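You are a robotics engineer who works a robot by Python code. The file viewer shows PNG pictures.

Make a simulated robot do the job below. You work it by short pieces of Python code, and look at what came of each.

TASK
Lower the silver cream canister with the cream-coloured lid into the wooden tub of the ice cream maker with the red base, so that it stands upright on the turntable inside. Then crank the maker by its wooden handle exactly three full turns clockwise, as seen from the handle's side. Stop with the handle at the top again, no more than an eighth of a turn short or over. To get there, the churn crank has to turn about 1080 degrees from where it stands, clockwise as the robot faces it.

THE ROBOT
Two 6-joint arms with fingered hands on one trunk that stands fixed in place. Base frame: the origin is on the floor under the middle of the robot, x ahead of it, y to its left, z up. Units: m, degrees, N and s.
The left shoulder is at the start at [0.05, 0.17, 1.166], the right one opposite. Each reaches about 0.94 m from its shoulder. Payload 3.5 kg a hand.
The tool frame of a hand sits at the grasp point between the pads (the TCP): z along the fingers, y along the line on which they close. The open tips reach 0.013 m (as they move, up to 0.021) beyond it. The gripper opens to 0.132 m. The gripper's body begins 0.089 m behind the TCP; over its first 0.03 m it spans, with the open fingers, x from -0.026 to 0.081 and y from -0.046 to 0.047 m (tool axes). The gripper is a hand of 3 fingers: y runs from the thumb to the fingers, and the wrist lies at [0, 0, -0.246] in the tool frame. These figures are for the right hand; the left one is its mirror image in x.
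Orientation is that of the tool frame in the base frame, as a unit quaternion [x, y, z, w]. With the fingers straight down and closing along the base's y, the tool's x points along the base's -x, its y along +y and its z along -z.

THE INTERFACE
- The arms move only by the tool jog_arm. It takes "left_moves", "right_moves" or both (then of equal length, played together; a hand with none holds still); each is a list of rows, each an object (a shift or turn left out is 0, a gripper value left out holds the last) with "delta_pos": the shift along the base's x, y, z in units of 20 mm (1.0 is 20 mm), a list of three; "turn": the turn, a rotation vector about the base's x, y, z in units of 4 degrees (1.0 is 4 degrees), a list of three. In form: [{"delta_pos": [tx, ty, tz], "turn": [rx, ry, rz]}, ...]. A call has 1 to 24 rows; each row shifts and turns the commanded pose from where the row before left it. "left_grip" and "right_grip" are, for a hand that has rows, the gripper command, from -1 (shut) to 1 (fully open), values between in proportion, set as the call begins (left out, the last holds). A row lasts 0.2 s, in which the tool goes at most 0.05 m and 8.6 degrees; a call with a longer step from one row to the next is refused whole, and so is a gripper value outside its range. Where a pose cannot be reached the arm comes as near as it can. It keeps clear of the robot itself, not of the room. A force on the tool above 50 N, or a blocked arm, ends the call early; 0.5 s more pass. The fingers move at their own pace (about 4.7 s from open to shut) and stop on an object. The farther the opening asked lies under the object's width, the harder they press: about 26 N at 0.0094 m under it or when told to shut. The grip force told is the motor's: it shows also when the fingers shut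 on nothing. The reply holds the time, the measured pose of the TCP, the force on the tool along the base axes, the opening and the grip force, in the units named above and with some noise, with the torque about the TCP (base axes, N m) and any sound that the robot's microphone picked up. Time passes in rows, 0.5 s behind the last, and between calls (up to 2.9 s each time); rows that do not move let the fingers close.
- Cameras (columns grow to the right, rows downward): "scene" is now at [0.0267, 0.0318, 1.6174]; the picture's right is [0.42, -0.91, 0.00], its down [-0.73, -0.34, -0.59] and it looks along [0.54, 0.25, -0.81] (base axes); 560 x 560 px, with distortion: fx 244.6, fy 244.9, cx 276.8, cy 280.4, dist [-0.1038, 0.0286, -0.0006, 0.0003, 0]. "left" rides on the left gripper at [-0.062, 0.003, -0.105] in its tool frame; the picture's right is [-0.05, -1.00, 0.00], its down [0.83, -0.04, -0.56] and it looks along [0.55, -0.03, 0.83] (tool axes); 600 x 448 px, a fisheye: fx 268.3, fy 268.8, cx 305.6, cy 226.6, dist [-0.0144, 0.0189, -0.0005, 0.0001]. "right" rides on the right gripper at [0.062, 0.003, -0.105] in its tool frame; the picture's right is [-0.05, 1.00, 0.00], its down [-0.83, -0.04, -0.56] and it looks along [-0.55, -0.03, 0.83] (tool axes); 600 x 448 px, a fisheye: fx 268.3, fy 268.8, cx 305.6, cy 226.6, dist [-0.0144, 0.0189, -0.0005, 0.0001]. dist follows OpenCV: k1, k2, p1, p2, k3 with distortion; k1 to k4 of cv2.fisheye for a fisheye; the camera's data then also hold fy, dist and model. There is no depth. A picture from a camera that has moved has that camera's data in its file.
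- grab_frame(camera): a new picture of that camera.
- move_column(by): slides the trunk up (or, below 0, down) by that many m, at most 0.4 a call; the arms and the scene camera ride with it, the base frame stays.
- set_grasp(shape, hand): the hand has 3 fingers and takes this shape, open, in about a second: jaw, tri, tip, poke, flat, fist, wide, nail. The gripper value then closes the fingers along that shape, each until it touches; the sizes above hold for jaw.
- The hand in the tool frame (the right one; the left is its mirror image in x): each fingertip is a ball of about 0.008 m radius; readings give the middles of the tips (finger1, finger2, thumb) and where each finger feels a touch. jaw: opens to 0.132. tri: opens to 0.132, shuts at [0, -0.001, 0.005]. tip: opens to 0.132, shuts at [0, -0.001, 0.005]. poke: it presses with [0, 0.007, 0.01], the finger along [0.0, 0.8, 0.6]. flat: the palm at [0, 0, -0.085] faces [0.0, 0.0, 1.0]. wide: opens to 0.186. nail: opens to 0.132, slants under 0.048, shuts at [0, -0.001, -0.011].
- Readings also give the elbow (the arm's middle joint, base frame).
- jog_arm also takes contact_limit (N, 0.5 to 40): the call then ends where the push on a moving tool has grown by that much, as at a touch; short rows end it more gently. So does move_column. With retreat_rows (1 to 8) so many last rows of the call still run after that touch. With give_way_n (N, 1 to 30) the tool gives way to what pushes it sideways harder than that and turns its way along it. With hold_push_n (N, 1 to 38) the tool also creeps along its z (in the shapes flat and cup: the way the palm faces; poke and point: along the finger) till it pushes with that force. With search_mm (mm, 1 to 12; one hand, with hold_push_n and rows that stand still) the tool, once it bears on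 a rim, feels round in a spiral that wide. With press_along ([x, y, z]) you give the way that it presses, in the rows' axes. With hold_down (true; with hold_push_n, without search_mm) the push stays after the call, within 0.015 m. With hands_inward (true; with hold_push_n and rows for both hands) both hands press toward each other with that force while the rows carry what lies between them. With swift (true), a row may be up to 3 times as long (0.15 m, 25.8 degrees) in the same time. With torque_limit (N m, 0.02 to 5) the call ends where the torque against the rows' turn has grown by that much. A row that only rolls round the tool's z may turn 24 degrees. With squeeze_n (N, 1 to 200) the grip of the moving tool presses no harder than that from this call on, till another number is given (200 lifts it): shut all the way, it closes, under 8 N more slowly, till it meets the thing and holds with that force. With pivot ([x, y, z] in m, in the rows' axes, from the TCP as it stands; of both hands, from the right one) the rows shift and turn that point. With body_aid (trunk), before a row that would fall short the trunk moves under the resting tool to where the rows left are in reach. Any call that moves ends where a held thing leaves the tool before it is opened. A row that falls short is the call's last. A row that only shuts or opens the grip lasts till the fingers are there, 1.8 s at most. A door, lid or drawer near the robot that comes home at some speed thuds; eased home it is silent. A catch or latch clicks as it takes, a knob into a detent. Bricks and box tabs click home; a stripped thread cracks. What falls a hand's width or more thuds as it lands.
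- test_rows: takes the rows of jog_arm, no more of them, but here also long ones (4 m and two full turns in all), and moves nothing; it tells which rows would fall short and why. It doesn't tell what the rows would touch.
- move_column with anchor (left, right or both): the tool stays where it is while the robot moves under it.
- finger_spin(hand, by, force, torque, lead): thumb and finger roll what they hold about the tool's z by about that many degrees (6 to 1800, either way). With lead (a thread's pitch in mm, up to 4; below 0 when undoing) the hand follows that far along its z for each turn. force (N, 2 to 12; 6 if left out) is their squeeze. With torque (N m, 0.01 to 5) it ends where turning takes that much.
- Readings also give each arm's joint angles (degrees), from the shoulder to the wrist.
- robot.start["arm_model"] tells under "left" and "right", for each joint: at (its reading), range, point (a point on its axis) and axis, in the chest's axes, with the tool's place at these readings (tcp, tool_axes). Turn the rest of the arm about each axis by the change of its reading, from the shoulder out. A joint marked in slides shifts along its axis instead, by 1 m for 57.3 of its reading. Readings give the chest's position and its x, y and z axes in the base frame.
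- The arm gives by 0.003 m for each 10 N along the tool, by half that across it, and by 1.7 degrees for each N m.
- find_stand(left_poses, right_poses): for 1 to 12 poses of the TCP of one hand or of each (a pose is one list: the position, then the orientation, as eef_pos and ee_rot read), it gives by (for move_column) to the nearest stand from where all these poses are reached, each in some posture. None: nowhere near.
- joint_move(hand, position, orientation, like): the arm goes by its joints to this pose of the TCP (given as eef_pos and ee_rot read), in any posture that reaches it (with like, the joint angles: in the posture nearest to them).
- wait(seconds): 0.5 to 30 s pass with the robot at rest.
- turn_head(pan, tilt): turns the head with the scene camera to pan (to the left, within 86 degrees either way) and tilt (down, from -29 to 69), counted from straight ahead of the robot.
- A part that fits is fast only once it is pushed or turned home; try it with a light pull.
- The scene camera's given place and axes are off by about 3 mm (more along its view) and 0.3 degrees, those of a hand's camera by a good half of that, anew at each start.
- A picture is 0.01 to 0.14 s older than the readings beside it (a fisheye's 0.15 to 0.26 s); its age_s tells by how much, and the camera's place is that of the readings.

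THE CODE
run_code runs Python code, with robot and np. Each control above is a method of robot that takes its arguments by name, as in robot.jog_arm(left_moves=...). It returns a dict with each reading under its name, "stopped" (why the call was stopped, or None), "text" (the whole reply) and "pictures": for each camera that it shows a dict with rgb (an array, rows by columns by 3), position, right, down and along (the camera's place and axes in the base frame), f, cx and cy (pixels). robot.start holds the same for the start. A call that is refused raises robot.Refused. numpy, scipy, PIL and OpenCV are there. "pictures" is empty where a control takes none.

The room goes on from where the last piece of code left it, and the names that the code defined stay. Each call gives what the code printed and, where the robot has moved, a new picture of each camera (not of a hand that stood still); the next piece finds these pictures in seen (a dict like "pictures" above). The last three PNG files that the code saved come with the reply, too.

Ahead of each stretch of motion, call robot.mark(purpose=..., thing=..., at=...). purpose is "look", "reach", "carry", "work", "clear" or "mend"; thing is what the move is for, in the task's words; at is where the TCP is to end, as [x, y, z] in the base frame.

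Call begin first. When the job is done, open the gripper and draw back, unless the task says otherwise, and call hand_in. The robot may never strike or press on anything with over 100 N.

Request:
begin()

```text
The code runs in /workdir/runs/start0.
time: 0.0
left_eef_pos: [0.3711, 0.603, 1.0666]
left_ee_rot: [0.0, 1.0, 0.0, 0.0]
left_contact_force: [0.4, 0.6, 0.2]
left_wrist_torque: [-0.01, 0.01, -0.01]
left_gripper_width: 0.132
left_grip_force: 0.1
left_shape: jaw
left_fingertips: [[-0.0122, 0.0745, 0.0051], [0.0114, 0.074, 0.0051], [0.0005, -0.0749, 0.0033]]
left_joint angles: [53.4, 105.3, 0.0, 8.0, 0.0, -105.3, 36.6]
left_elbow: [0.3123, 0.5262, 1.2875]
right_eef_pos: [0.6127, -0.1572, 1.023]
right_ee_rot: [0.0, 1.0, 0.0, 0.0]
right_contact_force: [-0.1, -0.4, 0.2]
right_wrist_torque: [0.01, -0.01, -0.03]
right_gripper_width: 0.132
right_grip_force: 0.1
right_shape: jaw
right_fingertips: [[0.012, 0.0739, 0.0048], [-0.0116, 0.0743, 0.0055], [-0.0003, -0.0748, 0.0041]]
right_joint angles: [-1.4, 100.5, 0.0, 8.7, 0.0, -100.5, -88.6]
right_elbow: [0.5114, -0.161, 1.2526]
trunk travel left (down, up): [-0.651, 0.059]
chest position: [-0.0005, 0.0001, 1.1649]
chest axes: [[1.0, 0.0, 0.0], [0.0, 1.0, -0.0005], [0.0, 0.0005, 1.0]]
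head pan, tilt: [24.9, 53.6]
at 0 s; pictures: scene, right, left
```

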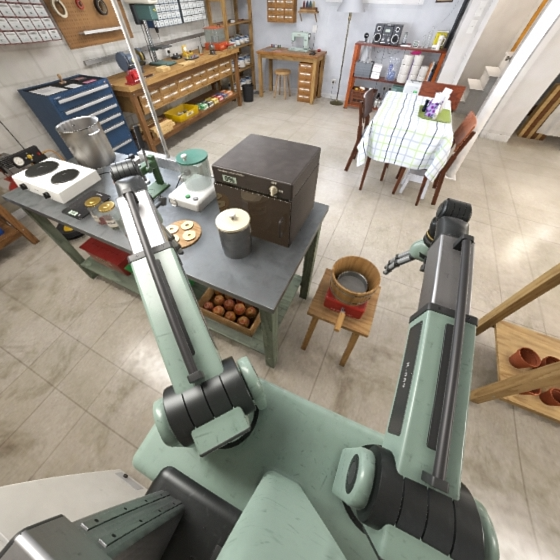

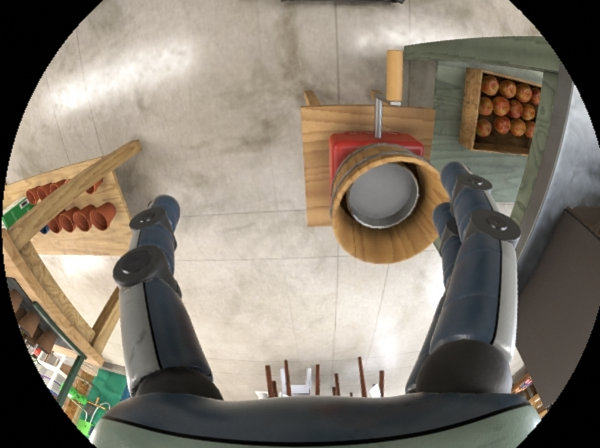

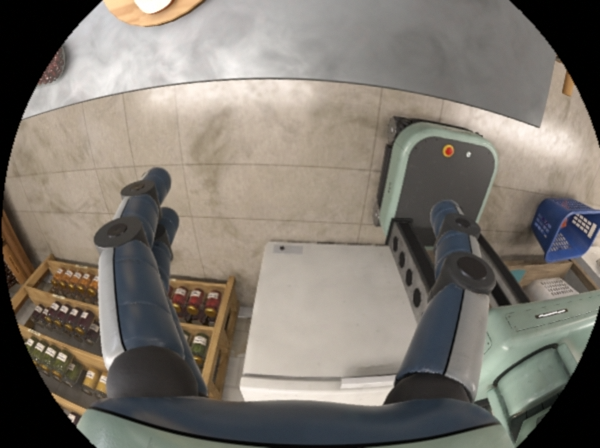

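```python
import numpy as np, cv2, json
from PIL import Image
S=robot.start
print(S.keys())
for k,p in S['pictures'].items():
    print(k,{a:b for a,b in p.items() if a!='rgb'})
print(json.dumps(S['arm_model'],default=lambda o:np.array(o).tolist()))
def crop(p,box,s,name,grid=True):
    im=p['rgb'] if isinstance(p,dict) else p
    x0,y0,x1,y1=box
    c=cv2.resize(np.ascontiguousarray(im[y0:y1,x0:x1]),None,fx=s,fy=s,interpolation=cv2.INTER_CUBIC)
    if grid:
        st=10 if (x1-x0)<=160 else 20
        for x in range((x0//st+1)*st,x1,st):
            X=int((x-x0+.5)*s); cv2.line(c,(X,0),(X,8),(255,255,0),1); cv2.putText(c,str(x),(X-12,20),0,0.35,(255,255,0),1)
        for y in range((y0//st+1)*st,y1,st):
            Y=int((y-y0+.5)*s); cv2.line(c,(0,Y),(8,Y),(255,255,0),1); cv2.putText(c,str(y),(10,Y+4),0,0.35,(255,255,0),1)
    Image.fromarray(c).save(name)
P0=S['pictures']
crop(P0['scene'],(190,180,290,280),9,'a.png')
crop(P0['scene'],(295,245,405,370),8,'b.png')
crop(P0['right'],(290,35,470,275),4,'c.png')
```

```text
dict_keys(['stopped', 'text', 'time', 'left_eef_pos', 'left_ee_rot', 'left_contact_force', 'left_wrist_torque', 'left_gripper_width', 'left_grip_force', 'left_shape', 'left_fingertips', 'left_joint angles', 'left_elbow', 'right_eef_pos', 'right_ee_rot', 'right_contact_force', 'right_wrist_torque', 'right_gripper_width', 'right_grip_force', 'right_shape', 'right_fingertips', 'right_joint angles', 'right_elbow', 'trunk travel left (down, up)', 'chest position', 'chest axes', 'head pan, tilt', 'pictures', 'arm_model'])
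scene {'position': array([0.0267, 0.0318, 1.6174]), 'right': array([ 4.214e-01, -9.069e-01,  5.000e-04]), 'down': array([-0.7301, -0.3396, -0.593 ]), 'along': array([ 0.5379,  0.2496, -0.8052]), 'f': 244.6, 'cx': 276.8, 'cy': 280.4, 'fy': 244.9, 'dist': array([-0.1038,  0.0286, -0.0006,  0.0003,  0.    ]), 'model': 'radial', 'age_s': 0.045}
right {'position': array([ 0.552 , -0.153 ,  1.1281]), 'right': array([ 5.120e-02,  9.987e-01, -6.000e-04]), 'down': array([ 0.8313, -0.0423,  0.5542]), 'along': array([ 0.5535, -0.0289, -0.8324]), 'f': 268.3, 'cx': 305.6, 'cy': 226.6, 'fy': 268.8, 'dist': array([-0.0144,  0.0189, -0.0005,  0.0001]), 'model': 'fisheye', 'age_s': 0.233}
left {'position': array([0.4337, 0.6066, 1.1702]), 'right': array([ 5.360e-02, -9.985e-01, -9.000e-04]), 'down': array([-0.8304, -0.045 ,  0.5553]), 'along': array([-0.5545, -0.029 , -0.8316]), 'f': 268.3, 'cx': 305.6, 'cy': 226.6, 'fy': 268.8, 'dist': array([-0.0144,  0.0189, -0.0005,  0.0001]), 'model': 'fisheye', 'age_s': 0.229}
{"left": {"at": [53.4, 105.33, 0.01, 7.98, 0.0, -105.33, 36.6], "range": [[-107.0, 107.0], [38.0, 138.0], [0.0, 0.0], [0.0, 16.0], [-164.0, 164.0], [-115.0, 115.0], [-172.0, 172.0]], "point": [[0.05, 0.1695, -0.1292], [0.05, 0.1694, 0.0008], [0.2225, 0.4016, 0.0802], [0.3141, 0.525, 0.1224], [0.3141, 0.525, 0.1224], [0.3716, 0.6024, 0.1489], [0.3716, 0.6024, 0.0839]], "axis": [[0.0, -0.0005, 1.0], [0.8028, -0.5962, -0.0003], [0.0, 0.0, 0.0], [0.575, 0.7741, 0.2648], [-0.575, -0.7741, -0.2648], [0.8029, -0.5962, -0.0004], [0.0, -0.0006, 1.0]], "slides": [false, false, false, true, false, false, false], "tcp": [0.3716, 0.6025, -0.0975], "tool_axes": [[-1.0, 0.0, 0.0], [0.0, 1.0, 0.0006], [0.0, 0.0006, -1.0]]}, "right": {"at": [-1.36, 100.54, 0.0, 8.73, 0.0, -100.53, -88.64], "range":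 [[-107.0, 107.0], [38.0, 138.0], [0.0, 0.0], [0.0, 16.0], [-164.0, 164.0], [-115.0, 115.0], [-172.0, 172.0]], "point": [[0.05, -0.1705, -0.1294], [0.05, -0.1706, 0.0006], [0.3448, -0.1636, 0.0555], [0.5143, -0.1596, 0.087], [0.5143, -0.1596, 0.087], [0.6126, -0.1573, 0.1053], [0.6126, -0.1572, 0.0403]], "axis": [[0.0, 0.0005, -1.0], [0.0238, -0.9997, -0.0005], [0.0, 0.0, 0.0], [0.9829, 0.0233, 0.1829], [0.9829, 0.0233, 0.1829], [0.0238, -0.9997, -0.0005], [0.0001, 0.0005, -1.0]], "slides": [false, false, false, true, false, false, false], "tcp": [0.6126, -0.1571, -0.141], "tool_axes": [[-1.0, 0.0, -0.0001], [0.0, 1.0, 0.0005], [0.0001, 0.0005, -1.0]]}}
at 0 s; pictures: a.png, b.png, c.png
```

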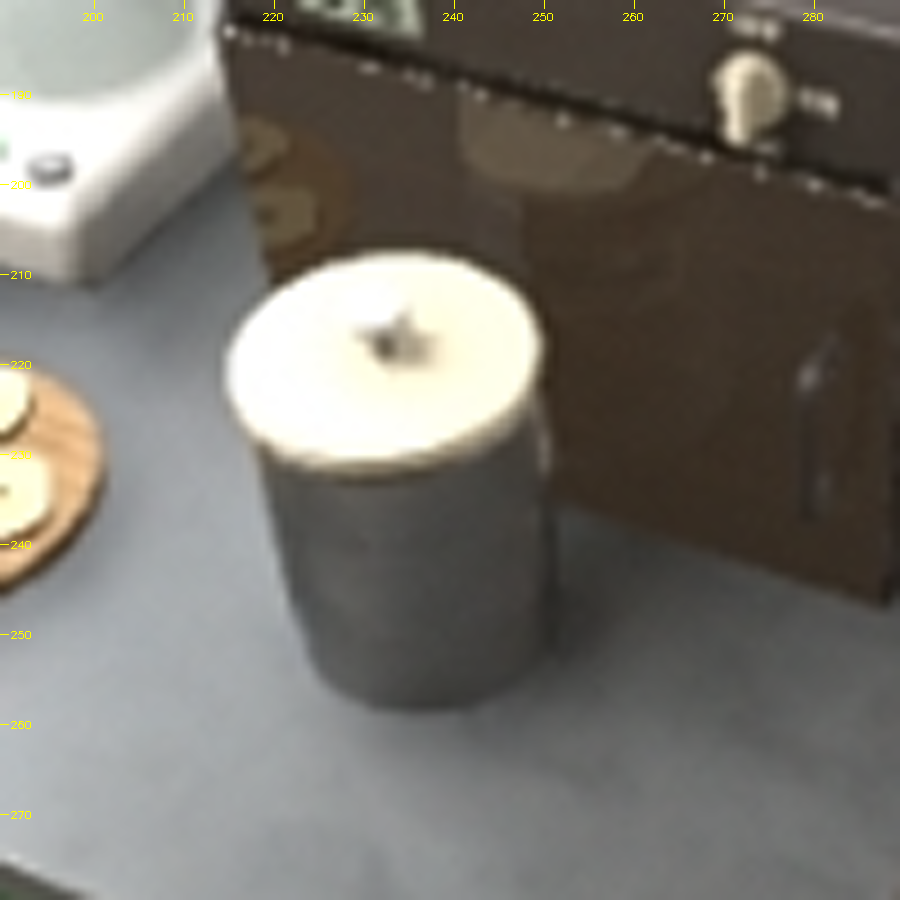

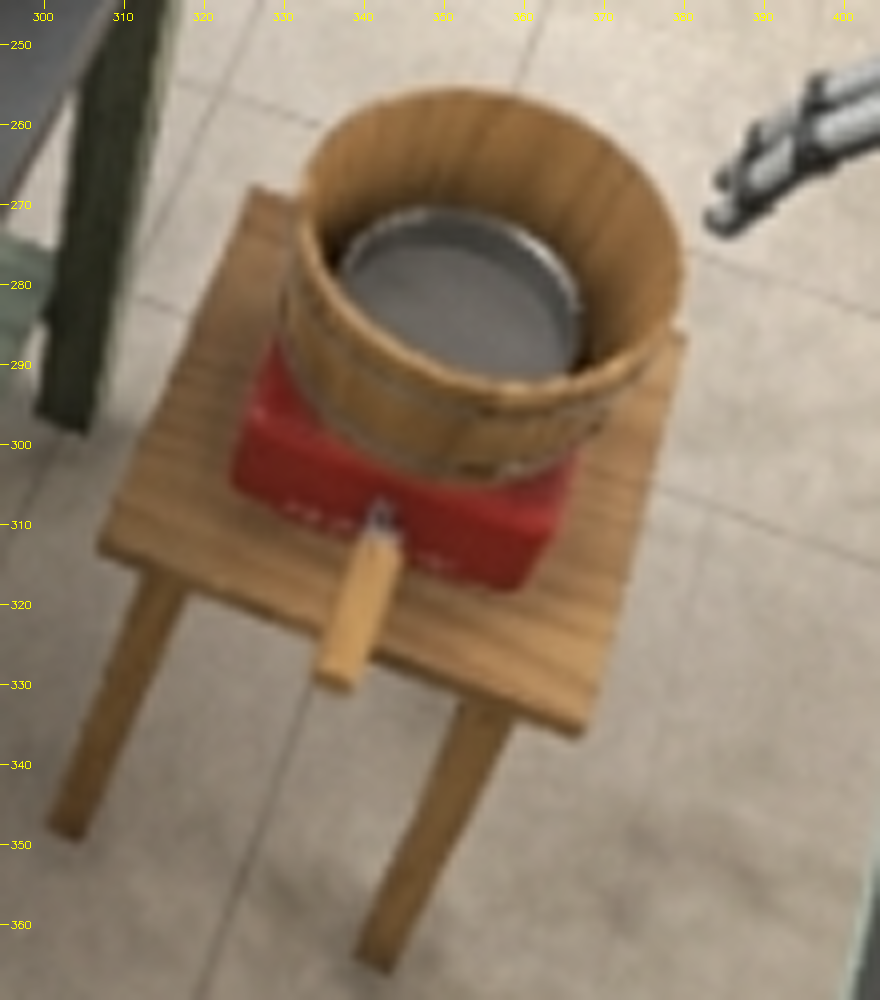

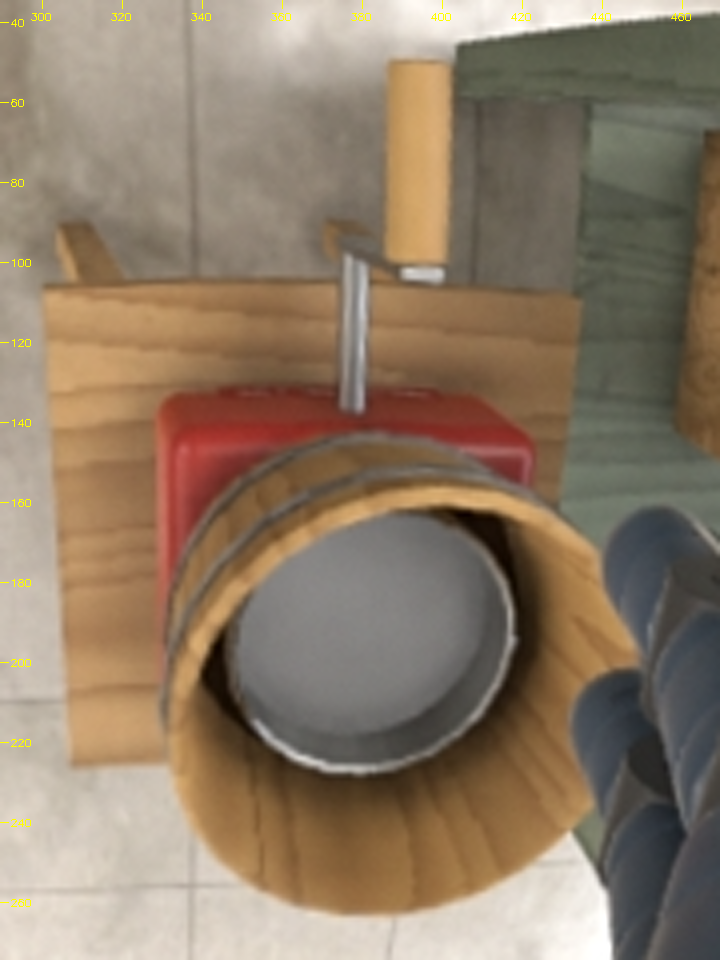

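```python
from scipy.optimize import least_squares
from scipy.spatial.transform import Rotation as Rot
def KR(p):
    K=np.array([[p['f'],0,p['cx']],[0,p.get('fy',p['f']),p['cy']],[0,0,1.]])
    R=np.array([p['right'],p['down'],p['along']],float)
    return K,R
def proj(p,X):
    X=np.atleast_2d(np.array(X,float));K,R=KR(p)
    Xc=(X-p['position'])@R.T
    if p['model']=='fisheye':
        r=np.hypot(Xc[:,0],Xc[:,1]);th=np.arctan2(r,Xc[:,2]);k=p['dist']
        td=th*(1+k[0]*th**2+k[1]*th**4+k[2]*th**6+k[3]*th**8)
        s=td/np.maximum(r,1e-9)
        return np.c_[K[0,0]*Xc[:,0]*s+K[0,2],K[1,1]*Xc[:,1]*s+K[1,2]]
    u,_=cv2.projectPoints(Xc.reshape(-1,1,3),np.zeros(3),np.zeros(3),K,np.array(p['dist'],float))
    return u.reshape(-1,2)
def ray(p,uv):
    uv=np.atleast_2d(np.array(uv,float)).reshape(-1,1,2);K,R=KR(p)
    if p['model']=='fisheye': n=cv2.fisheye.undistortPoints(uv,K,np.array(p['dist'],float))
    else: n=cv2.undistortPointsIter(uv,K,np.array(p['dist'],float),None,None,(3,100,1e-10))
    n=n.reshape(-1,2);d=np.c_[n,np.ones(len(n))]@R
    return d/np.linalg.norm(d,axis=1)[:,None]
def onz(p,uv,z):
    d=ray(p,uv);t=(z-p['position'][2])/d[:,2];return p['position']+d*t[:,None]
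def tri(*obs):
    A=np.zeros((3,3));b=np.zeros(3)
    for p,uv in obs:
        d=ray(p,uv)[0];M=np.eye(3)-np.outer(d,d);A+=M;b+=M@p['position']
    X=np.linalg.solve(A,b)
    return X,[np.round(proj(p,X)[0]-uv,1) for p,uv in obs]
np.set_printoptions(precision=4,suppress=True)
sc,rc,lc=P0['scene'],P0['right'],P0['left']
def cv(box,s): return lambda x,y:np.array([box[0]+x/s-.5,box[1]+y/s-.5])
a=cv((190,180),9);b=cv((295,245),8);c=cv((290,35),4)
print('handle end',tri((sc,b(334,677)),(rc,c(420,62))))
print('handle root',tri((sc,b(382,540)),(rc,c(417,263))))
print('stool corners')
print(tri((sc,b(98,540)),(rc,c(581,296))))
print(tri((sc,b(585,728)),(rc,c(44,288))))
print(tri((sc,b(686,336)),(rc,c(71,766))))
print('red top corner',tri((sc,b(548,520)),(rc,c(180,447))),tri((sc,b(252,410)),(rc,c(530,448))))
def circ(C,r,n=180):
    t=np.linspace(0,2*np.pi,n,endpoint=False);return np.array(C)+r*np.c_[np.cos(t),np.sin(t),0*t]
def fitc(obs,x0):
    def f(x):
        o=[]
        for p,pts in obs:
            q=onz(p,pts,x[2]);o+=list((np.hypot(q[:,0]-x[0],q[:,1]-x[1])-x[3])/np.linalg.norm(q-p['position'],axis=1)*p['f'])
        return o
    r=least_squares(f,x0);return r.x,np.round(r.fun,1)
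print('tub rim outer',fitc([(sc,[b(*q) for q in [(460,88),(380,101),(320,148),(298,205),(560,107),(640,170),(683,265),(665,340)]]),(rc,[c(*q) for q in [(370,914),(270,893),(200,835),(170,740),(480,893),(560,845),(590,545),(520,503)]])],[.65,0,.6,.1]))
print('cup rim',fitc([(sc,[b(*q) for q in [(440,209),(380,224),(343,270),(520,228),(570,280),(580,330)]]),(rc,[c(*q) for q in [(360,771),(280,748),(232,680),(450,741),(503,680),(514,620),(490,555)]])],[.65,0,.55,.06]))
for z in [.7,.75,.8,.85,.9,.95]:
    q=onz(sc,[a(*q) for q in [(227,375),(260,305),(330,264),(410,251),(490,273),(541,345),(510,410),(440,450),(360,462),(280,445)]],z)
    r=least_squares(lambda x:np.hypot(q[:,0]-x[0],q[:,1]-x[1])-x[2],[.5,.4,.05])
    q2=onz(sc,[a(*q) for q in [(320,680),(360,704),(420,711),(480,698),(530,665)]],z)
    print(z,r.x,q2.mean(0))
```

```text
handle end (array([ 0.5192, -0.0112,  0.6946]), [array([0.3, 0.4]), array([1.1, 0.7])])
handle root (array([ 0.6036, -0.0116,  0.6992]), [array([0.4, 0.6]), array([1.5, 1.2])])
stool corners
(array([0.6352, 0.1465, 0.5307]), [array([0.1, 0.4]), array([0.6, 0.6])])
(array([ 0.6352, -0.1671,  0.5356]), [array([0.3, 0.2]), array([0.7, 0.2])])
(array([ 0.9429, -0.1666,  0.5417]), [array([0.3, 0.5]), array([0.9, 0.8])])
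red top corner (array([ 0.7056, -0.102 ,  0.6231]), [array([0.4, 0.6]), array([1.5, 0.9])]) (array([0.707 , 0.0828, 0.6193]), [array([0.2, 0.7]), array([1.1, 1.3])])
tub rim outer (array([ 0.7959, -0.0097,  0.7412,  0.1103]), array([ 1. ,  0.9,  0.2,  0. ,  1.7,  0.6,  0.2,  0.3, -1.3, -0.6,  0.1,
        0.4, -0.6,  0.4, -0. , -0.4]))
cup rim (array([ 0.7925, -0.0121,  0.6731,  0.0731]), array([ 1.3,  1.1,  0.4,  1.5,  0.5, -0.5, -0.7, -0.5,  0.4, -0.6, -0. ,
       -0.2, -0.1]))
0.7 [0.9326 0.7371 0.1027] [0.6901 0.5643 0.7   ]
0.75 [0.8832 0.6987 0.0971] [0.6539 0.5353 0.75  ]
0.8 [0.8338 0.6602 0.0915] [0.6178 0.5063 0.8   ]
0.85 [0.7844 0.6218 0.0859] [0.5816 0.4773 0.85  ]
0.9 [0.7351 0.5834 0.0803] [0.5455 0.4482 0.9   ]
0.95 [0.6857 0.5449 0.0747] [0.5093 0.4192 0.95  ]
at 0 s; pictures: none, as the robot has not moved
```

```python
crop(sc,(150,120,350,330),5,'a.png')
crop(lc,(0,0,600,200),2,'b.png')
crop(rc,(400,0,600,448),2,'c.png')
print(tri((sc,(272,310)),(lc,(540,127))))
```

```text
(array([0.4214, 0.2324, 0.8377]), [array([ 0.4, -0.5]), array([-0.9,  0.9])])
at 0 s; pictures: a.png, b.png, c.png
```

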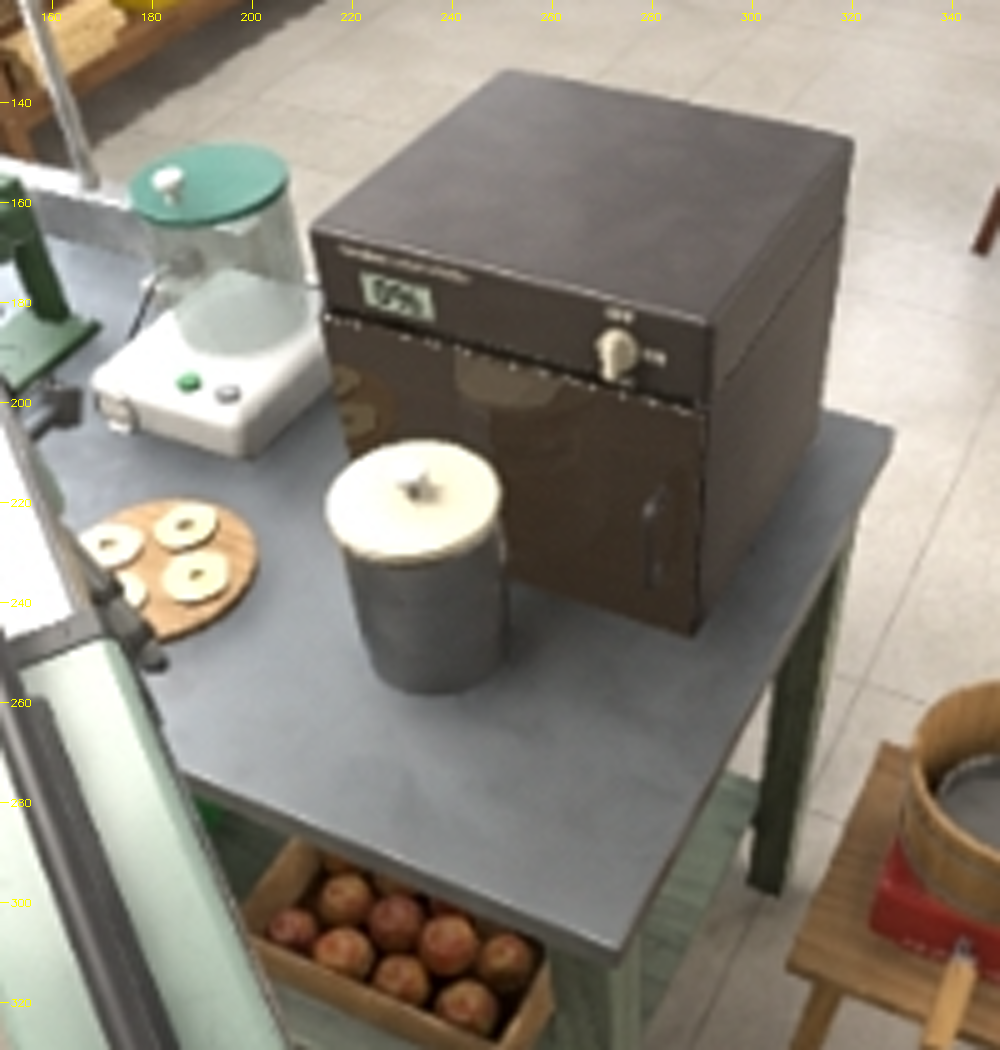

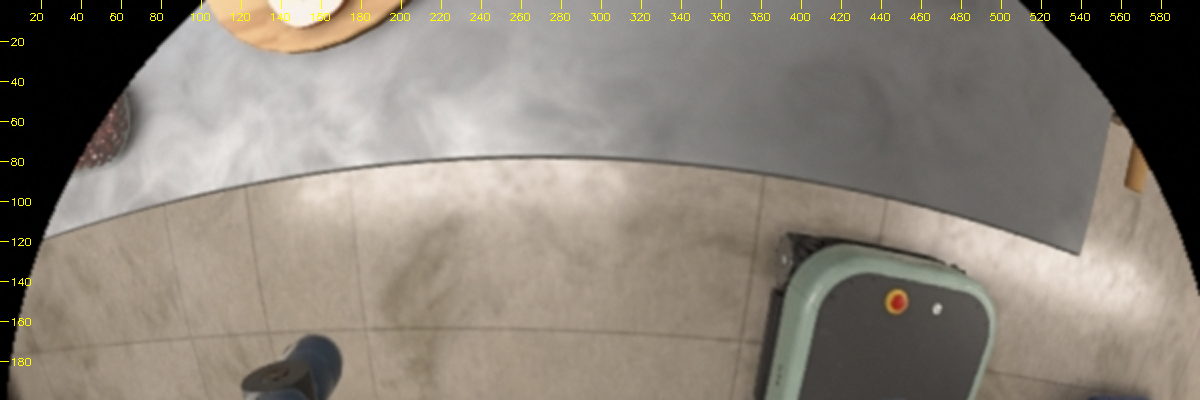

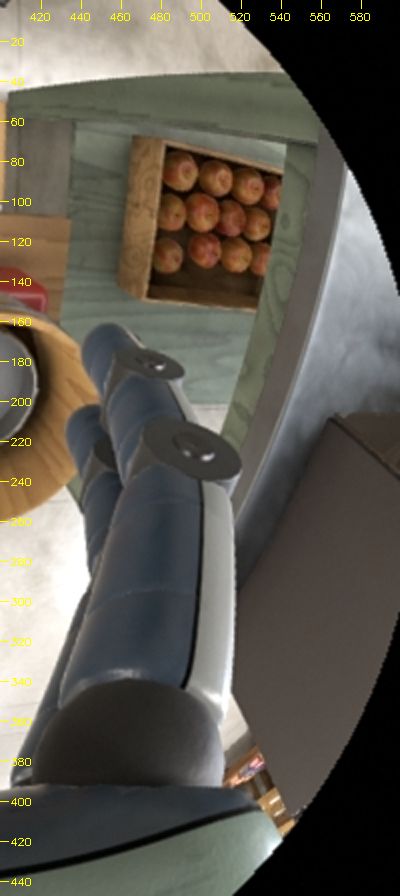

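```python
d=cv((150,120),5)
print(tri((sc,d(620,950)),(lc,(539.5,127))))
print('dehyd corner',tri((sc,d(695,632)),(rc,(566,208))))
zb=0.84
for n,q in dict(fr=(695,632),bench_far=(893,428)).items(): print(n,onz(sc,d(*q),zb))
top=[a(*q) for q in [(227,375),(260,305),(330,264),(410,251),(490,273),(541,345),(510,410),(440,450),(360,462),(280,445)]]
bot=[a(*q) for q in [(320,680),(360,704),(420,711),(480,698),(530,665)]]
for zb in [.83,.84,.85]:
  def f(x):
    q=onz(sc,top,x[2]);q2=onz(sc,bot,zb)
    return np.r_[np.hypot(q[:,0]-x[0],q[:,1]-x[1])-x[3],np.hypot(q2[:,0]-x[0],q2[:,1]-x[1])-(x[3]-.003)]
  r=least_squares(f,[.6,.5,1,.06]);print(zb,r.x,r.fun)
ims=[]
for i in range(12):
    g=robot.grab_frame(camera='scene');ims.append(g['pictures']['scene']['rgb'].astype(float))
print(g.keys(), g.get('time'))
m=np.mean(ims,0).astype(np.uint8)
crop(m,(208,200,258,250),18,'a.png')
for z in [1.1,1.12,1.14,1.16]: print(z,onz(sc,[d(712,325),d(313,228),d(853,140)],z))
```

```text
(array([0.4235, 0.2295, 0.8359]), [array([-0.1,  0.1]), array([ 0.2, -0.2])])
dehyd corner (array([0.7264, 0.3011, 0.8483]), [array([-0.1,  0.9]), array([0.6, 2.1])])
fr [[0.7391 0.3056 0.84  ]]
bench_far [[1.0983 0.2356 0.84  ]]
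0.83 [0.6451 0.5141 0.9907 0.0702] [-0.0017 -0.0014  0.0005  0.0021 -0.0003 -0.0007  0.0003  0.0007  0.0005
  0.      0.0005  0.0013  0.0004 -0.0004 -0.0019]
0.84 [0.6372 0.5079 0.9987 0.0693] [-0.0017 -0.0014  0.0005  0.0021 -0.0003 -0.0007  0.0003  0.0007  0.0005
 -0.      0.0005  0.0013  0.0004 -0.0004 -0.0018]
0.85 [0.6294 0.5018 1.0067 0.0684] [-0.0017 -0.0014  0.0005  0.002  -0.0003 -0.0006  0.0003  0.0007  0.0004
 -0.      0.0005  0.0013  0.0004 -0.0004 -0.0018]
dict_keys(['stopped', 'text', 'taken', 'pictures']) None
1.1 [[0.8034 0.3297 1.1   ]
 [0.8028 0.6924 1.1   ]
 [1.1471 0.3318 1.1   ]]
1.12 [[0.7734 0.3182 1.12  ]
 [0.7728 0.6669 1.12  ]
 [1.1038 0.3202 1.12  ]]
1.14 [[0.7433 0.3067 1.14  ]
 [0.7428 0.6413 1.14  ]
 [1.0605 0.3086 1.14  ]]
1.16 [[0.7133 0.2952 1.16  ]
 [0.7128 0.6158 1.16  ]
 [1.0172 0.297  1.16  ]]
at 0 s; pictures: a.png
```

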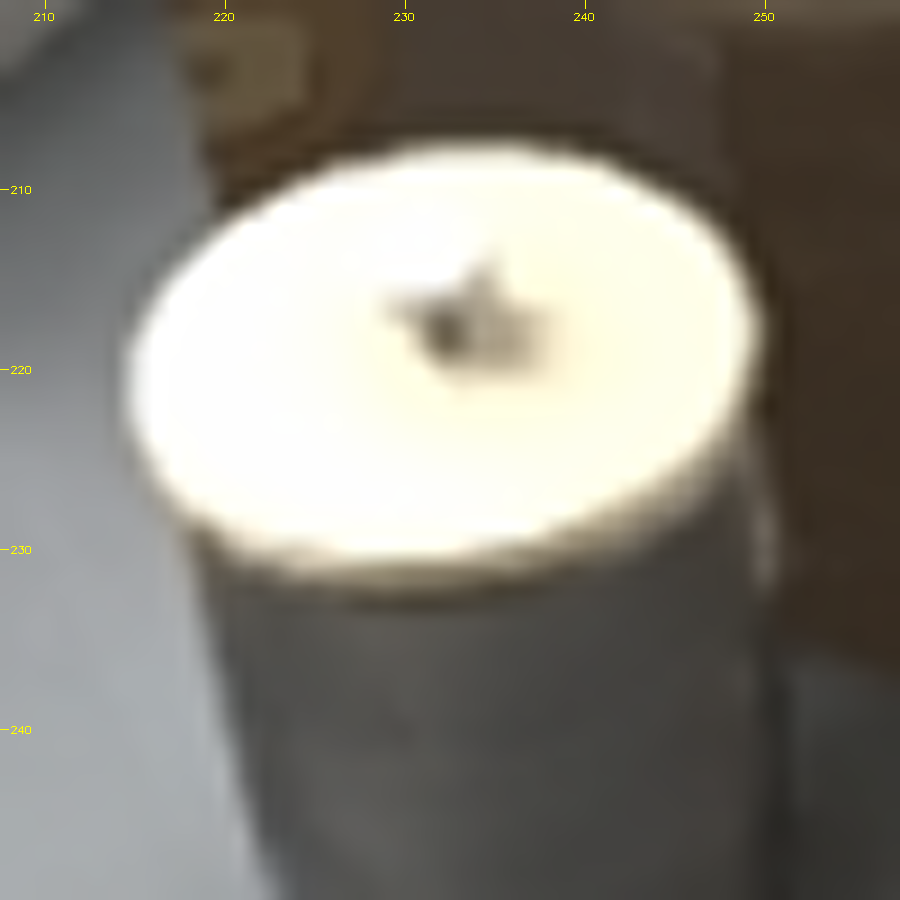

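```python
R0=Rot.from_quat([0,1,0,0])
def ori(az,tilt): return Rot.from_euler('z',az,degrees=True)*Rot.from_euler('y',-tilt,degrees=True)*R0
last=S
def pose(h,r=None):
    r=r or last
    return np.array(r[h+'_eef_pos']),Rot.from_quat(r[h+'_ee_rot'])
def torows(ps,Rs):
    return [dict(delta_pos=((ps[i+1]-ps[i])/.02).tolist(),turn=(np.degrees((Rs[i+1]*Rs[i].inv()).as_rotvec())/4).tolist()) for i in range(len(ps)-1)]
def path(p0,Ra,p1,Rb,n,via=()):
    from math import comb
    t=np.linspace(0,1,n+1);s=.5*t+.5*(3*t*t-2*t**3)
    C=[np.array(q,float) for q in [p0,*via,p1]];k=len(C)-1
    ps=[sum(comb(k,j)*u**j*(1-u)**(k-j)*C[j] for j in range(k+1)) for u in s]
    rv=(Rb*Ra.inv()).as_rotvec()
    return ps,[Rot.from_rotvec(rv*u)*Ra for u in s]
def rows(h,p1,Rb,n,via=()):
    p0,Ra=pose(h);return torows(*path(p0,Ra,p1,Rb if Rb is not None else Ra,n,via))
def gv(w): return 2*w/.132-1
print(ori(30,25).as_matrix())
def P(p,R): return list(p)+R.as_quat().tolist()
for t in [20,25,30]:
    print(t,robot.find_stand(left_poses=[P([.637,.508,1.025],ori(30,t)),P([.637,.508,1.07],ori(30,t)),P([.795,-.011,1.0],ori(-14,t)),P([.795,-.011,.82],ori(-14,t))])['text'])
for t in [0,15,25,35]:
    print(t,robot.find_stand(right_poses=[P([.555,-.011-.11*np.sin(q),.585+.11*np.cos(q)],ori(0,t)) for q in np.arange(8)*np.pi/4])['text'])
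print(robot.test_rows(left_moves=rows('left',[.545,.475,1.10],ori(30,27),10))['text'])
```

```text
[[-0.7849 -0.5     0.366 ]
 [-0.4532  0.866   0.2113]
 [-0.4226  0.     -0.9063]]
20 by: None
25 by: None
30 by: 0.0
0 by: -0.3
15 by: -0.2
25 by: -0.6
35 by: None
every row is in reach
left fingertips at the last pose, as now bent (base frame): [[0.52, 0.545, 1.101], [0.501, 0.535, 1.09], [0.584, 0.411, 1.097]]
at 0 s; pictures: scene
```

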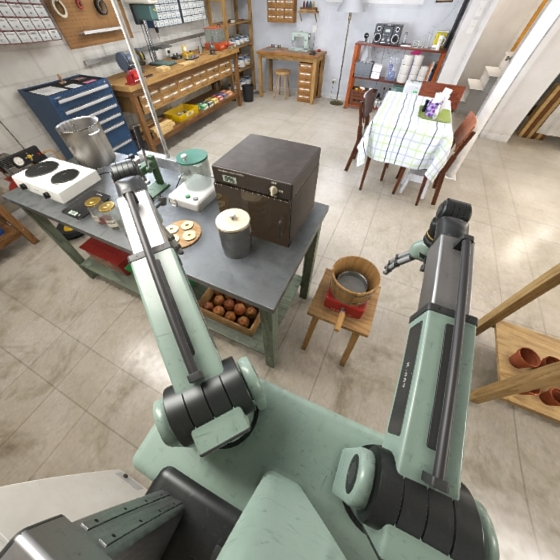

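```python
for t in [20,25,30,35]:
    r=rows('left',[.795,-.011,1.0],ori(-14,t),3)+[dict(delta_pos=[0,0,-4.5])]*2
    print(t,robot.test_rows(left_moves=r)['text'])
for h in ['right','left']:
  for t in [0,15,25,35]:
    pts=[np.array([.555,-.011-.11*np.sin(q),.585+.11*np.cos(q)]) for q in np.arange(9)*np.pi/4]
    r=rows(h,pts[0],ori(0,t),2)+torows(pts,[R0]*9)
    print(h,t,robot.test_rows(**{h+'_moves':r})['text'])
```

```text
20 every row is in reach
left fingertips at the last pose, as now bent (base frame): [[0.826, 0.058, 0.82], [0.804, 0.063, 0.812], [0.779, -0.084, 0.817]]
25 every row is in reach
left fingertips at the last pose, as now bent (base frame): [[0.826, 0.058, 0.821], [0.805, 0.063, 0.811], [0.779, -0.084, 0.817]]
30 every row is in reach
left fingertips at the last pose, as now bent (base frame): [[0.826, 0.058, 0.822], [0.806, 0.063, 0.81], [0.779, -0.084, 0.817]]
35 every row is in reach
left fingertips at the last pose, as now bent (base frame): [[0.826, 0.058, 0.823], [0.807, 0.063, 0.81], [0.78, -0.084, 0.817]]
right 0 right hand would fall short: row 5, 6, 7 (row 5: the arm would meet the robot's body; short by 0.004 m and 0.0 degrees; another posture of the arm reaches the last pose; with body_aid the robot looks for a place from which the rows are in reach)
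right fingertips at the last pose, as now bent (base frame): [[0.543, 0.064, 0.691], [0.567, 0.064, 0.691], [0.555, -0.085, 0.692]]
right 15 right hand would fall short: row 5, 6, 7, 8 (row 5: the arm would meet the robot's body; short by 0.066 m and 0.0 degrees; another posture of the arm reaches the last pose; with body_aid the robot looks for a place from which the rows are in reach)
right fingertips at the last pose, as now bent (base frame): [[0.545, 0.064, 0.688], [0.568, 0.064, 0.694], [0.556, -0.085, 0.692]]
right 25 right hand would fall short: row 4, 5, 6, 7, 8, 9 (row 4: the arm would meet the robot's body; short by 0.037 m and 0.0 degrees; another posture of the arm reaches the last pose; with body_aid the robot looks for a place from which the rows are in reach)
right fingertips at the last pose, as now bent (base frame): [[0.546, 0.064, 0.686], [0.568, 0.064, 0.697], [0.557, -0.085, 0.692]]
right 35 right hand would fall short: row 3, 4, 5, 6, 7, 8, 9, 10 (row 3: the arm would meet the robot's body; short by 0.058 m and 0.0 degrees; another posture of the arm reaches the last pose; with body_aid the robot looks for a place from which the rows are in reach)
right fingertips at the last pose, as now bent (base frame): [[0.548, 0.064, 0.685], [0.568, 0.064, 0.699], [0.557, -0.085, 0.693]]
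left 0 left hand would fall short: row 5, 6, 7 (row 5: the arm would meet the robot's body; short by 0.039 m and 0.0 degrees; another posture of the arm reaches the last pose; with body_aid the robot looks for a place from which the rows are in reach)
left fingertips at the last pose, as now bent (base frame): [[0.568, 0.063, 0.691], [0.544, 0.063, 0.691], [0.556, -0.086, 0.692]]
left 15 left hand would fall short: row 1, 2, 4, 5, 6, 7, 8 (row 1: joint 3 at its end (1 is at the shoulder); short by 0.102 m and 2.0 degrees; another posture of the arm reaches the last pose; with body_aid the robot looks for a place from which the rows are in reach)
left fingertips at the last pose, as now bent (base frame): [[0.568, 0.063, 0.694], [0.545, 0.063, 0.688], [0.557, -0.086, 0.692]]
left 25 left hand would fall short: row 1, 2, 3, 4, 5, 6, 7, 8 (row 1: joint 3 at its end (1 is at the shoulder); short by 0.136 m and 5.0 degrees; another posture of the arm reaches the last pose; with body_aid the robot looks for a place from which the rows are in reach)
left fingertips at the last pose, as now bent (base frame): [[0.569, 0.063, 0.696], [0.547, 0.063, 0.686], [0.557, -0.086, 0.692]]
left 35 left hand would fall short: row 1, 2, 3, 4, 5, 6, 7, 8, 9, 10 (row 1: joint 3 at its end (1 is at the shoulder); short by 0.159 m and 8.0 degrees; another posture of the arm reaches the last pose; with body_aid the robot looks for a place from which the rows are in reach)
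left fingertips at the last pose, as now bent (base frame): [[0.568, 0.063, 0.698], [0.549, 0.063, 0.685], [0.558, -0.086, 0.692]]
at 0 s; pictures: scene
```

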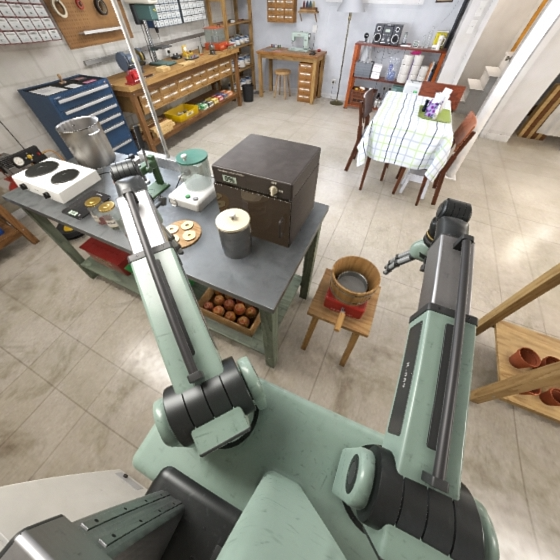

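```python
def rep(r,hs=('left','right')):
    global last
    last=r
    print('t',r['time'],'stopped',r['stopped'], [l for l in r['text'].split('\n') if 'sound' in l.lower() or 'short' in l.lower()])
    for h in hs: print(h,r[h+'_eef_pos'],r[h+'_ee_rot'],'F',r[h+'_contact_force'],'T',r[h+'_wrist_torque'],'w',r[h+'_gripper_width'],'g',r[h+'_grip_force'],'q',r[h+'_joint angles'])
tg=[.555,.472,1.095]
rw=rows('left',tg,ori(30,22),10)
print(robot.test_rows(left_moves=rw)['text'])
robot.mark(purpose='reach',thing='silver cream canister',at=[.637,.508,1.025])
r=robot.jog_arm(left_moves=rw,left_grip=gv(.075));rep(r);print(r['text'])
```

```text
every row is in reach
left fingertips at the last pose, as now bent (base frame): [[0.53, 0.543, 1.095], [0.511, 0.532, 1.086], [0.594, 0.408, 1.092]]
t 3.0 stopped None []
left [0.5565, 0.4733, 1.0943] [-0.254, 0.948, 0.049, 0.186] F [-0.1, -0.4, -0.3] T [0.01, -0.02, 0.01] w 0.074 g 0.0 q [31.0, 107.6, 0.0, 5.8, 0.5, -85.6, 89.1]
right [0.6128, -0.1571, 1.0233] [0.0, 1.0, -0.001, 0.0] F [0.2, -0.1, 0.5] T [-0.02, -0.02, 0.03] w 0.132 g 0.1 q [-1.4, 100.6, 0.0, 8.7, 0.0, -100.6, -88.6]
time: 3.0
left_eef_pos: [0.5565, 0.4733, 1.0943]
left_ee_rot: [-0.254, 0.948, 0.049, 0.186]
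left_contact_force: [-0.1, -0.4, -0.3]
left_wrist_torque: [0.01, -0.02, 0.01]
left_gripper_width: 0.074
left_grip_force: 0.0
left_shape: jaw
left_fingertips: [[-0.0114, 0.0453, 0.005], [0.0116, 0.0452, 0.0043], [0.0001, -0.0463, 0.004]]
left_joint angles: [31.0, 107.6, 0.0, 5.8, 0.5, -85.6, 89.1]
left_elbow: [0.3929, 0.3772, 1.2952]
right_eef_pos: [0.6128, -0.1571, 1.0233]
right_ee_rot: [0.0, 1.0, -0.001, 0.0]
right_contact_force: [0.2, -0.1, 0.5]
right_wrist_torque: [-0.02, -0.02, 0.03]
right_gripper_width: 0.132
right_grip_force: 0.1
right_shape: jaw
right_fingertips: [[0.012, 0.0739, 0.0048], [-0.0116, 0.0743, 0.0055], [-0.0003, -0.0748, 0.0041]]
right_joint angles: [-1.4, 100.6, 0.0, 8.7, 0.0, -100.6, -88.6]
right_elbow: [0.5114, -0.161, 1.2526]
left joints allow a turn about the tool's z of: [260.0, -80.0]
trunk travel left (down, up): [-0.651, 0.059]
chest position: [-0.0003, -0.0001, 1.1649]
chest axes: [[1.0, 0.0, -0.0001], [0.0, 1.0, -0.0003], [0.0001, 0.0003, 1.0]]
head pan, tilt: [24.9, 53.6]
at 3 s; pictures: scene, left
```

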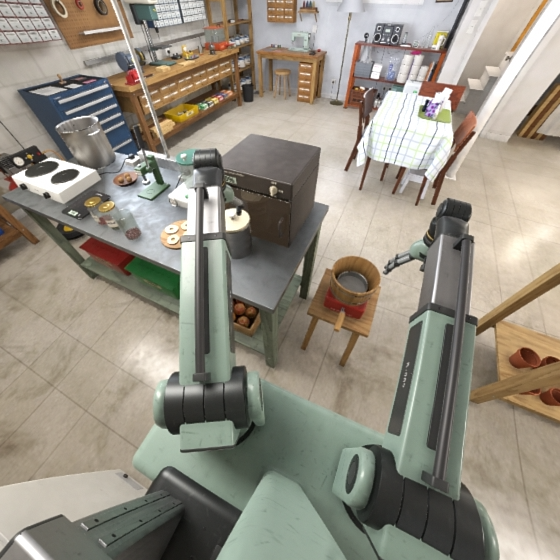

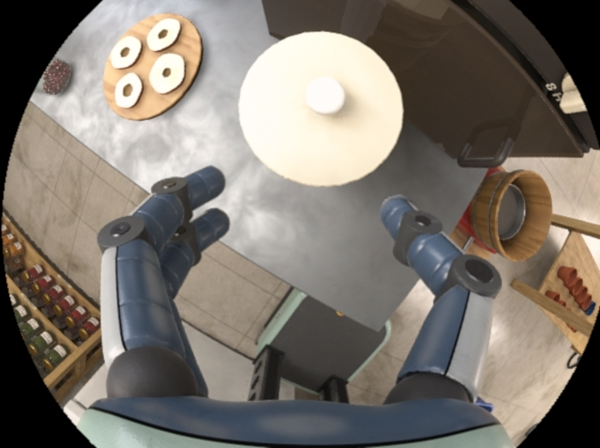

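```python
def avg(cam,n=8):
    ims=[]
    for i in range(n):
        p=robot.grab_frame(camera=cam)['pictures'][cam];ims.append(p['rgb'].astype(float))
    p=dict(p);p['rgbf']=np.mean(ims,0);p['rgb']=p['rgbf'].round().astype(np.uint8);return p
L1=avg('left');print({k:v for k,v in L1.items() if 'rgb' not in k})
crop(L1,(225,20,425,200),5,'a.png')
e=np.clip((L1['rgbf']-170)*3,0,255).astype(np.uint8)
crop(e,(290,65,360,135),13,'b.png')
crop(L1,(445,150,565,280),8,'c.png')
```

```text
{'position': array([0.5724, 0.4832, 1.2139]), 'right': array([ 0.542 , -0.8401,  0.0219]), 'down': array([-0.8253, -0.5272,  0.2024]), 'along': array([-0.1585, -0.1278, -0.9791]), 'f': 268.3, 'cx': 305.6, 'cy': 226.6, 'fy': 268.8, 'dist': array([-0.0144,  0.0189, -0.0005,  0.0001]), 'model': 'fisheye', 'age_s': 0.237}
at 3 s; pictures: a.png, b.png, c.png
```

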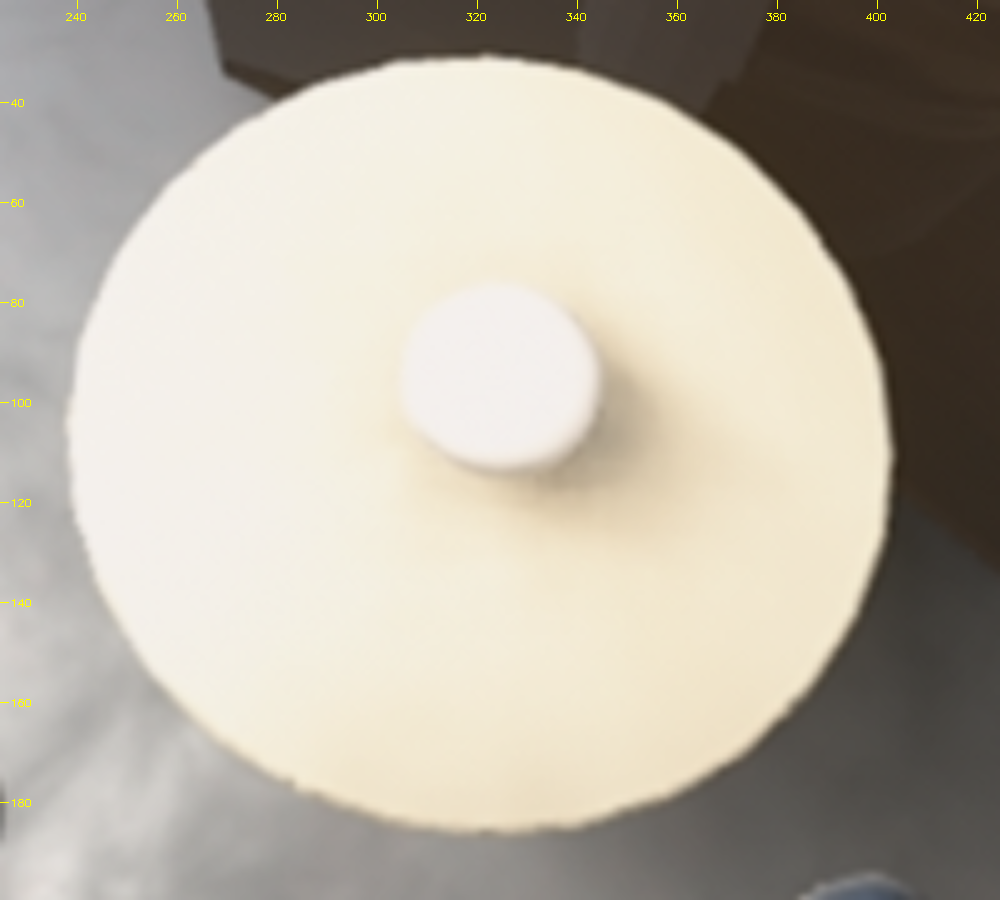

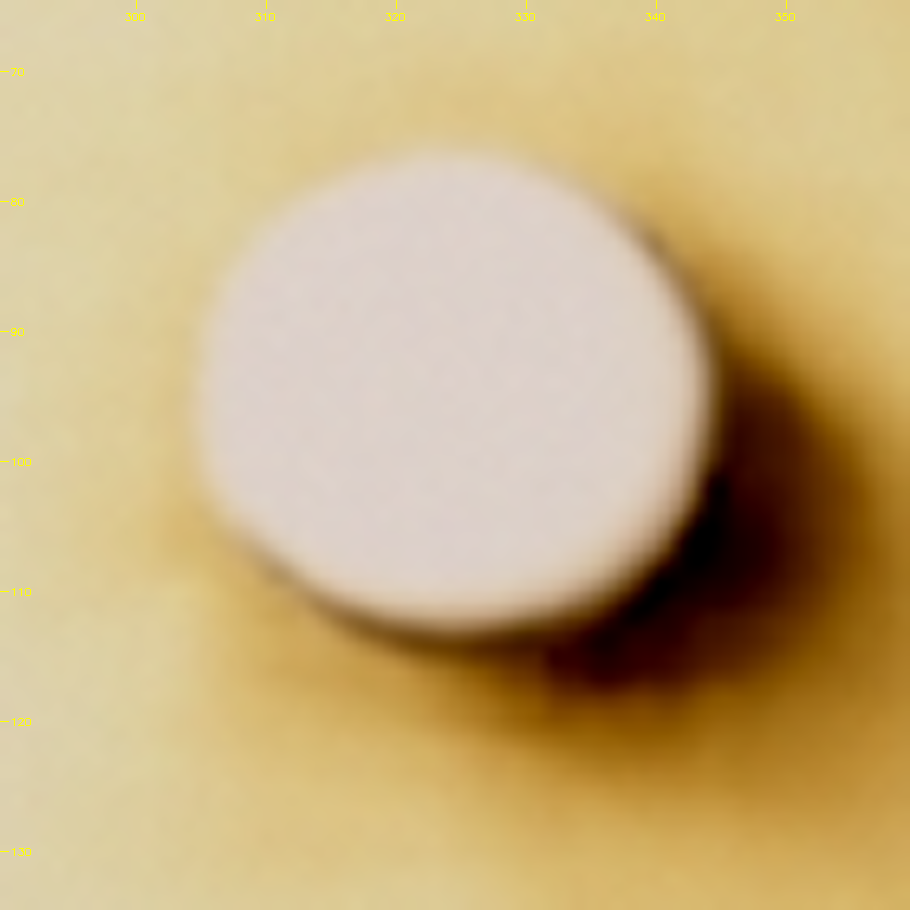

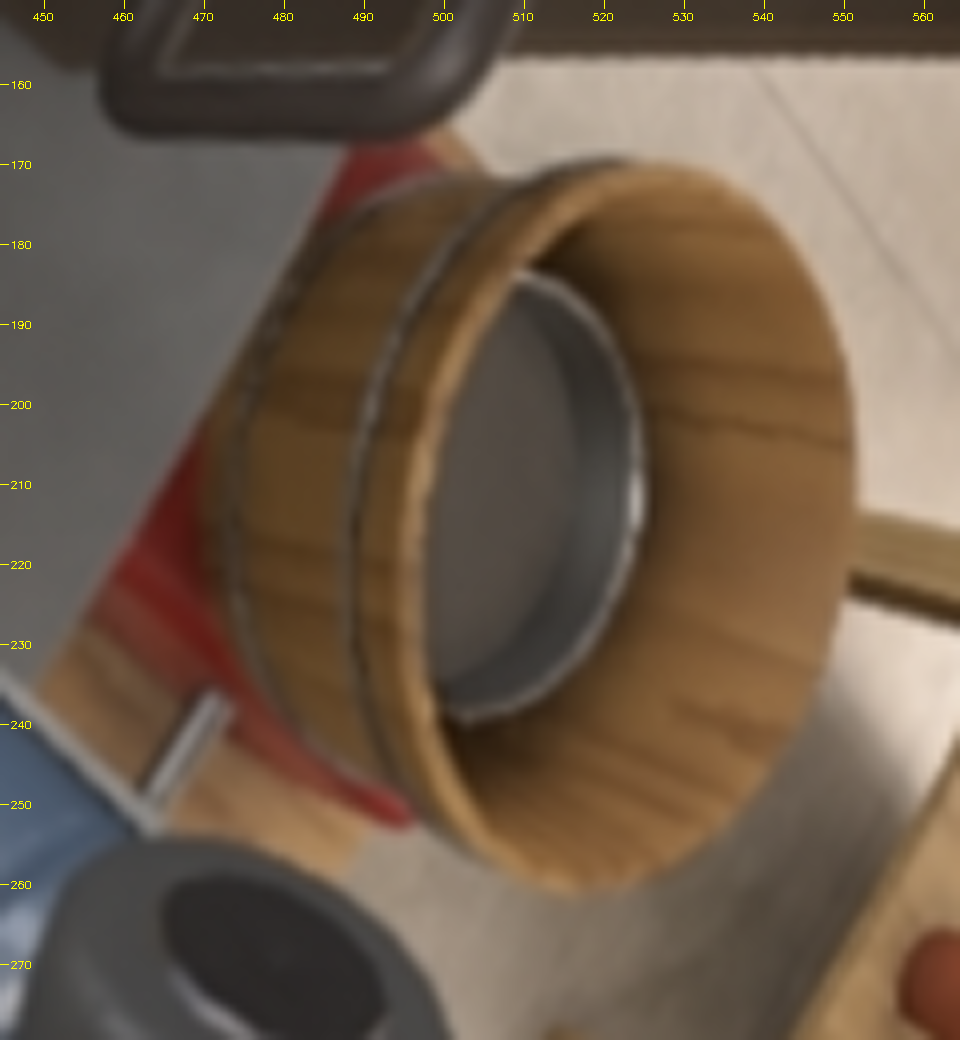

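```python
a1=cv((225,20),5);b1=cv((290,65),13);c1=cv((445,150),8)
lid=[a1(*q) for q in [(485,55),(390,63),(278,102),(170,183),(100,290),(67,420),(92,575),(160,692),(295,788),(490,832),(670,795),(800,690),(875,565),(893,455),(865,305),(750,160),(620,81)]]
lidfit=fitc([(L1,lid),(sc,top)],[.63,.5,1,.068]);print('lid',lidfit)
kn=[b1(*q) for q in [(450,145),(330,178),(235,270),(197,400),(235,530),(330,610),(450,640),(580,608),(680,510),(715,385),(670,255),(570,172)]]
for z in [1.01,1.02,1.025,1.03,1.035,1.04]:
    q=onz(L1,kn,z);r_=least_squares(lambda x:np.hypot(q[:,0]-x[0],q[:,1]-x[1])-x[2],[.63,.5,.015]);print(z,r_.x,proj(sc,[r_.x[0],r_.x[1],z]))
tubobs=[(sc,[b(*q) for q in [(460,88),(380,101),(320,148),(298,205),(560,107),(640,170),(683,265),(665,340)]]),(rc,[c(*q) for q in [(370,914),(270,893),(200,835),(170,740),(480,893),(560,845),(590,545),(520,503)]]),(L1,[c1(*q) for q in [(660,162),(750,192),(820,290),(857,450),(838,640),(770,790),(680,868),(580,893),(500,862),(420,730),(400,590),(420,420),(480,280)]])]
print('tub',fitc(tubobs,[.8,0,.74,.11]))
cupobs=[(sc,[b(*q) for q in [(440,212),(380,226),(345,270),(520,230),(568,281),(578,330)]]),(rc,[c(*q) for q in [(360,769),(280,746),(233,680),(450,739),(501,680),(512,620),(488,555)]]),(L1,[c1(*q) for q in [(520,274),(580,307),(622,385),(637,490),(618,590),(560,675),(470,717)]])]
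print('cup',fitc(cupobs,[.8,0,.67,.07]))
print('cupfloor',fitc([(rc,[c(*q) for q in [(360,735),(290,724),(420,708),(465,660),(483,600),(470,550)]]),(L1,[c1(*q) for q in [(530,310),(565,390),(577,480),(555,570),(500,650),(445,682)]]),(sc,[b(*q) for q in [(430,244),(370,260),(500,260),(550,305)]])],[.8,0,.65,.07]))
print('shaft root',tri((rc,c(353,411)),(L1,c1(222,700))))
print('shaft end',tri((rc,c(356,256)),(L1,c1(140,822))))
```

```text
lid (array([0.6275, 0.4982, 1.0086, 0.0655]), array([-0. , -0.3, -0.5, -0.5, -0.6, -0.1,  0.3,  1. , -0.1, -0.5, -0.1,
       -1.2, -0. ,  0.3,  1.1, -0.4,  0.2,  0.7,  0.8,  1.1,  1.3,  0.4,
        0. ,  0.2,  0.5,  0.6,  0.8]))
1.01 [0.634  0.5003 0.0156] [[232.8614 217.4035]]
1.02 [0.6309 0.4994 0.0148] [[232.2762 215.8512]]
1.025 [0.6294 0.499  0.0145] [[231.9793 215.0632]]
1.03 [0.6279 0.4986 0.0141] [[231.6794 214.2671]]
1.035 [0.6264 0.4982 0.0137] [[231.3764 213.4629]]
1.04 [0.6249 0.4977 0.0133] [[231.0704 212.6504]]
tub (array([ 0.7972, -0.0098,  0.7421,  0.1105]), array([ 0.6,  0.5,  0.1,  0.1,  1.2,  0.2, -0. ,  0.3, -2.4, -1.6, -0.6,
        0.3, -1.7, -0.5,  0.4,  0.4,  1.3,  1.6,  1. ,  0.8,  1.5,  2. ,
        0.4, -0.9, -1.4, -1.4, -0.6,  0.8,  1.3]))
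cup (array([ 0.7973, -0.0104,  0.6667,  0.0733]), array([ 0.8,  0.6, -0.1,  1.5,  0.6, -0.3, -1.6, -1.2,  0.2, -1.1, -0.2,
       -0. ,  0.5,  1.1,  1. ,  0.3,  0.6,  0.9, -0.1, -0.8]))
cupfloor (array([ 0.7983, -0.0132,  0.6337,  0.0708]), array([-0.8, -1.4, -1.7, -1. ,  0.4,  0.9,  1.7,  0.6,  0.9,  0.3, -0.4,
       -0.9,  1.4,  1.1,  1.4,  0.8]))
shaft root (array([ 0.6971, -0.0102,  0.5897]), [array([-0. ,  1.1]), array([-0.5,  0.6])])
shaft end (array([ 0.6297, -0.0098,  0.5867]), [array([0.1, 8.1]), array([-3.6,  4.8])])
at 3 s; pictures: none, as the robot has not moved
```

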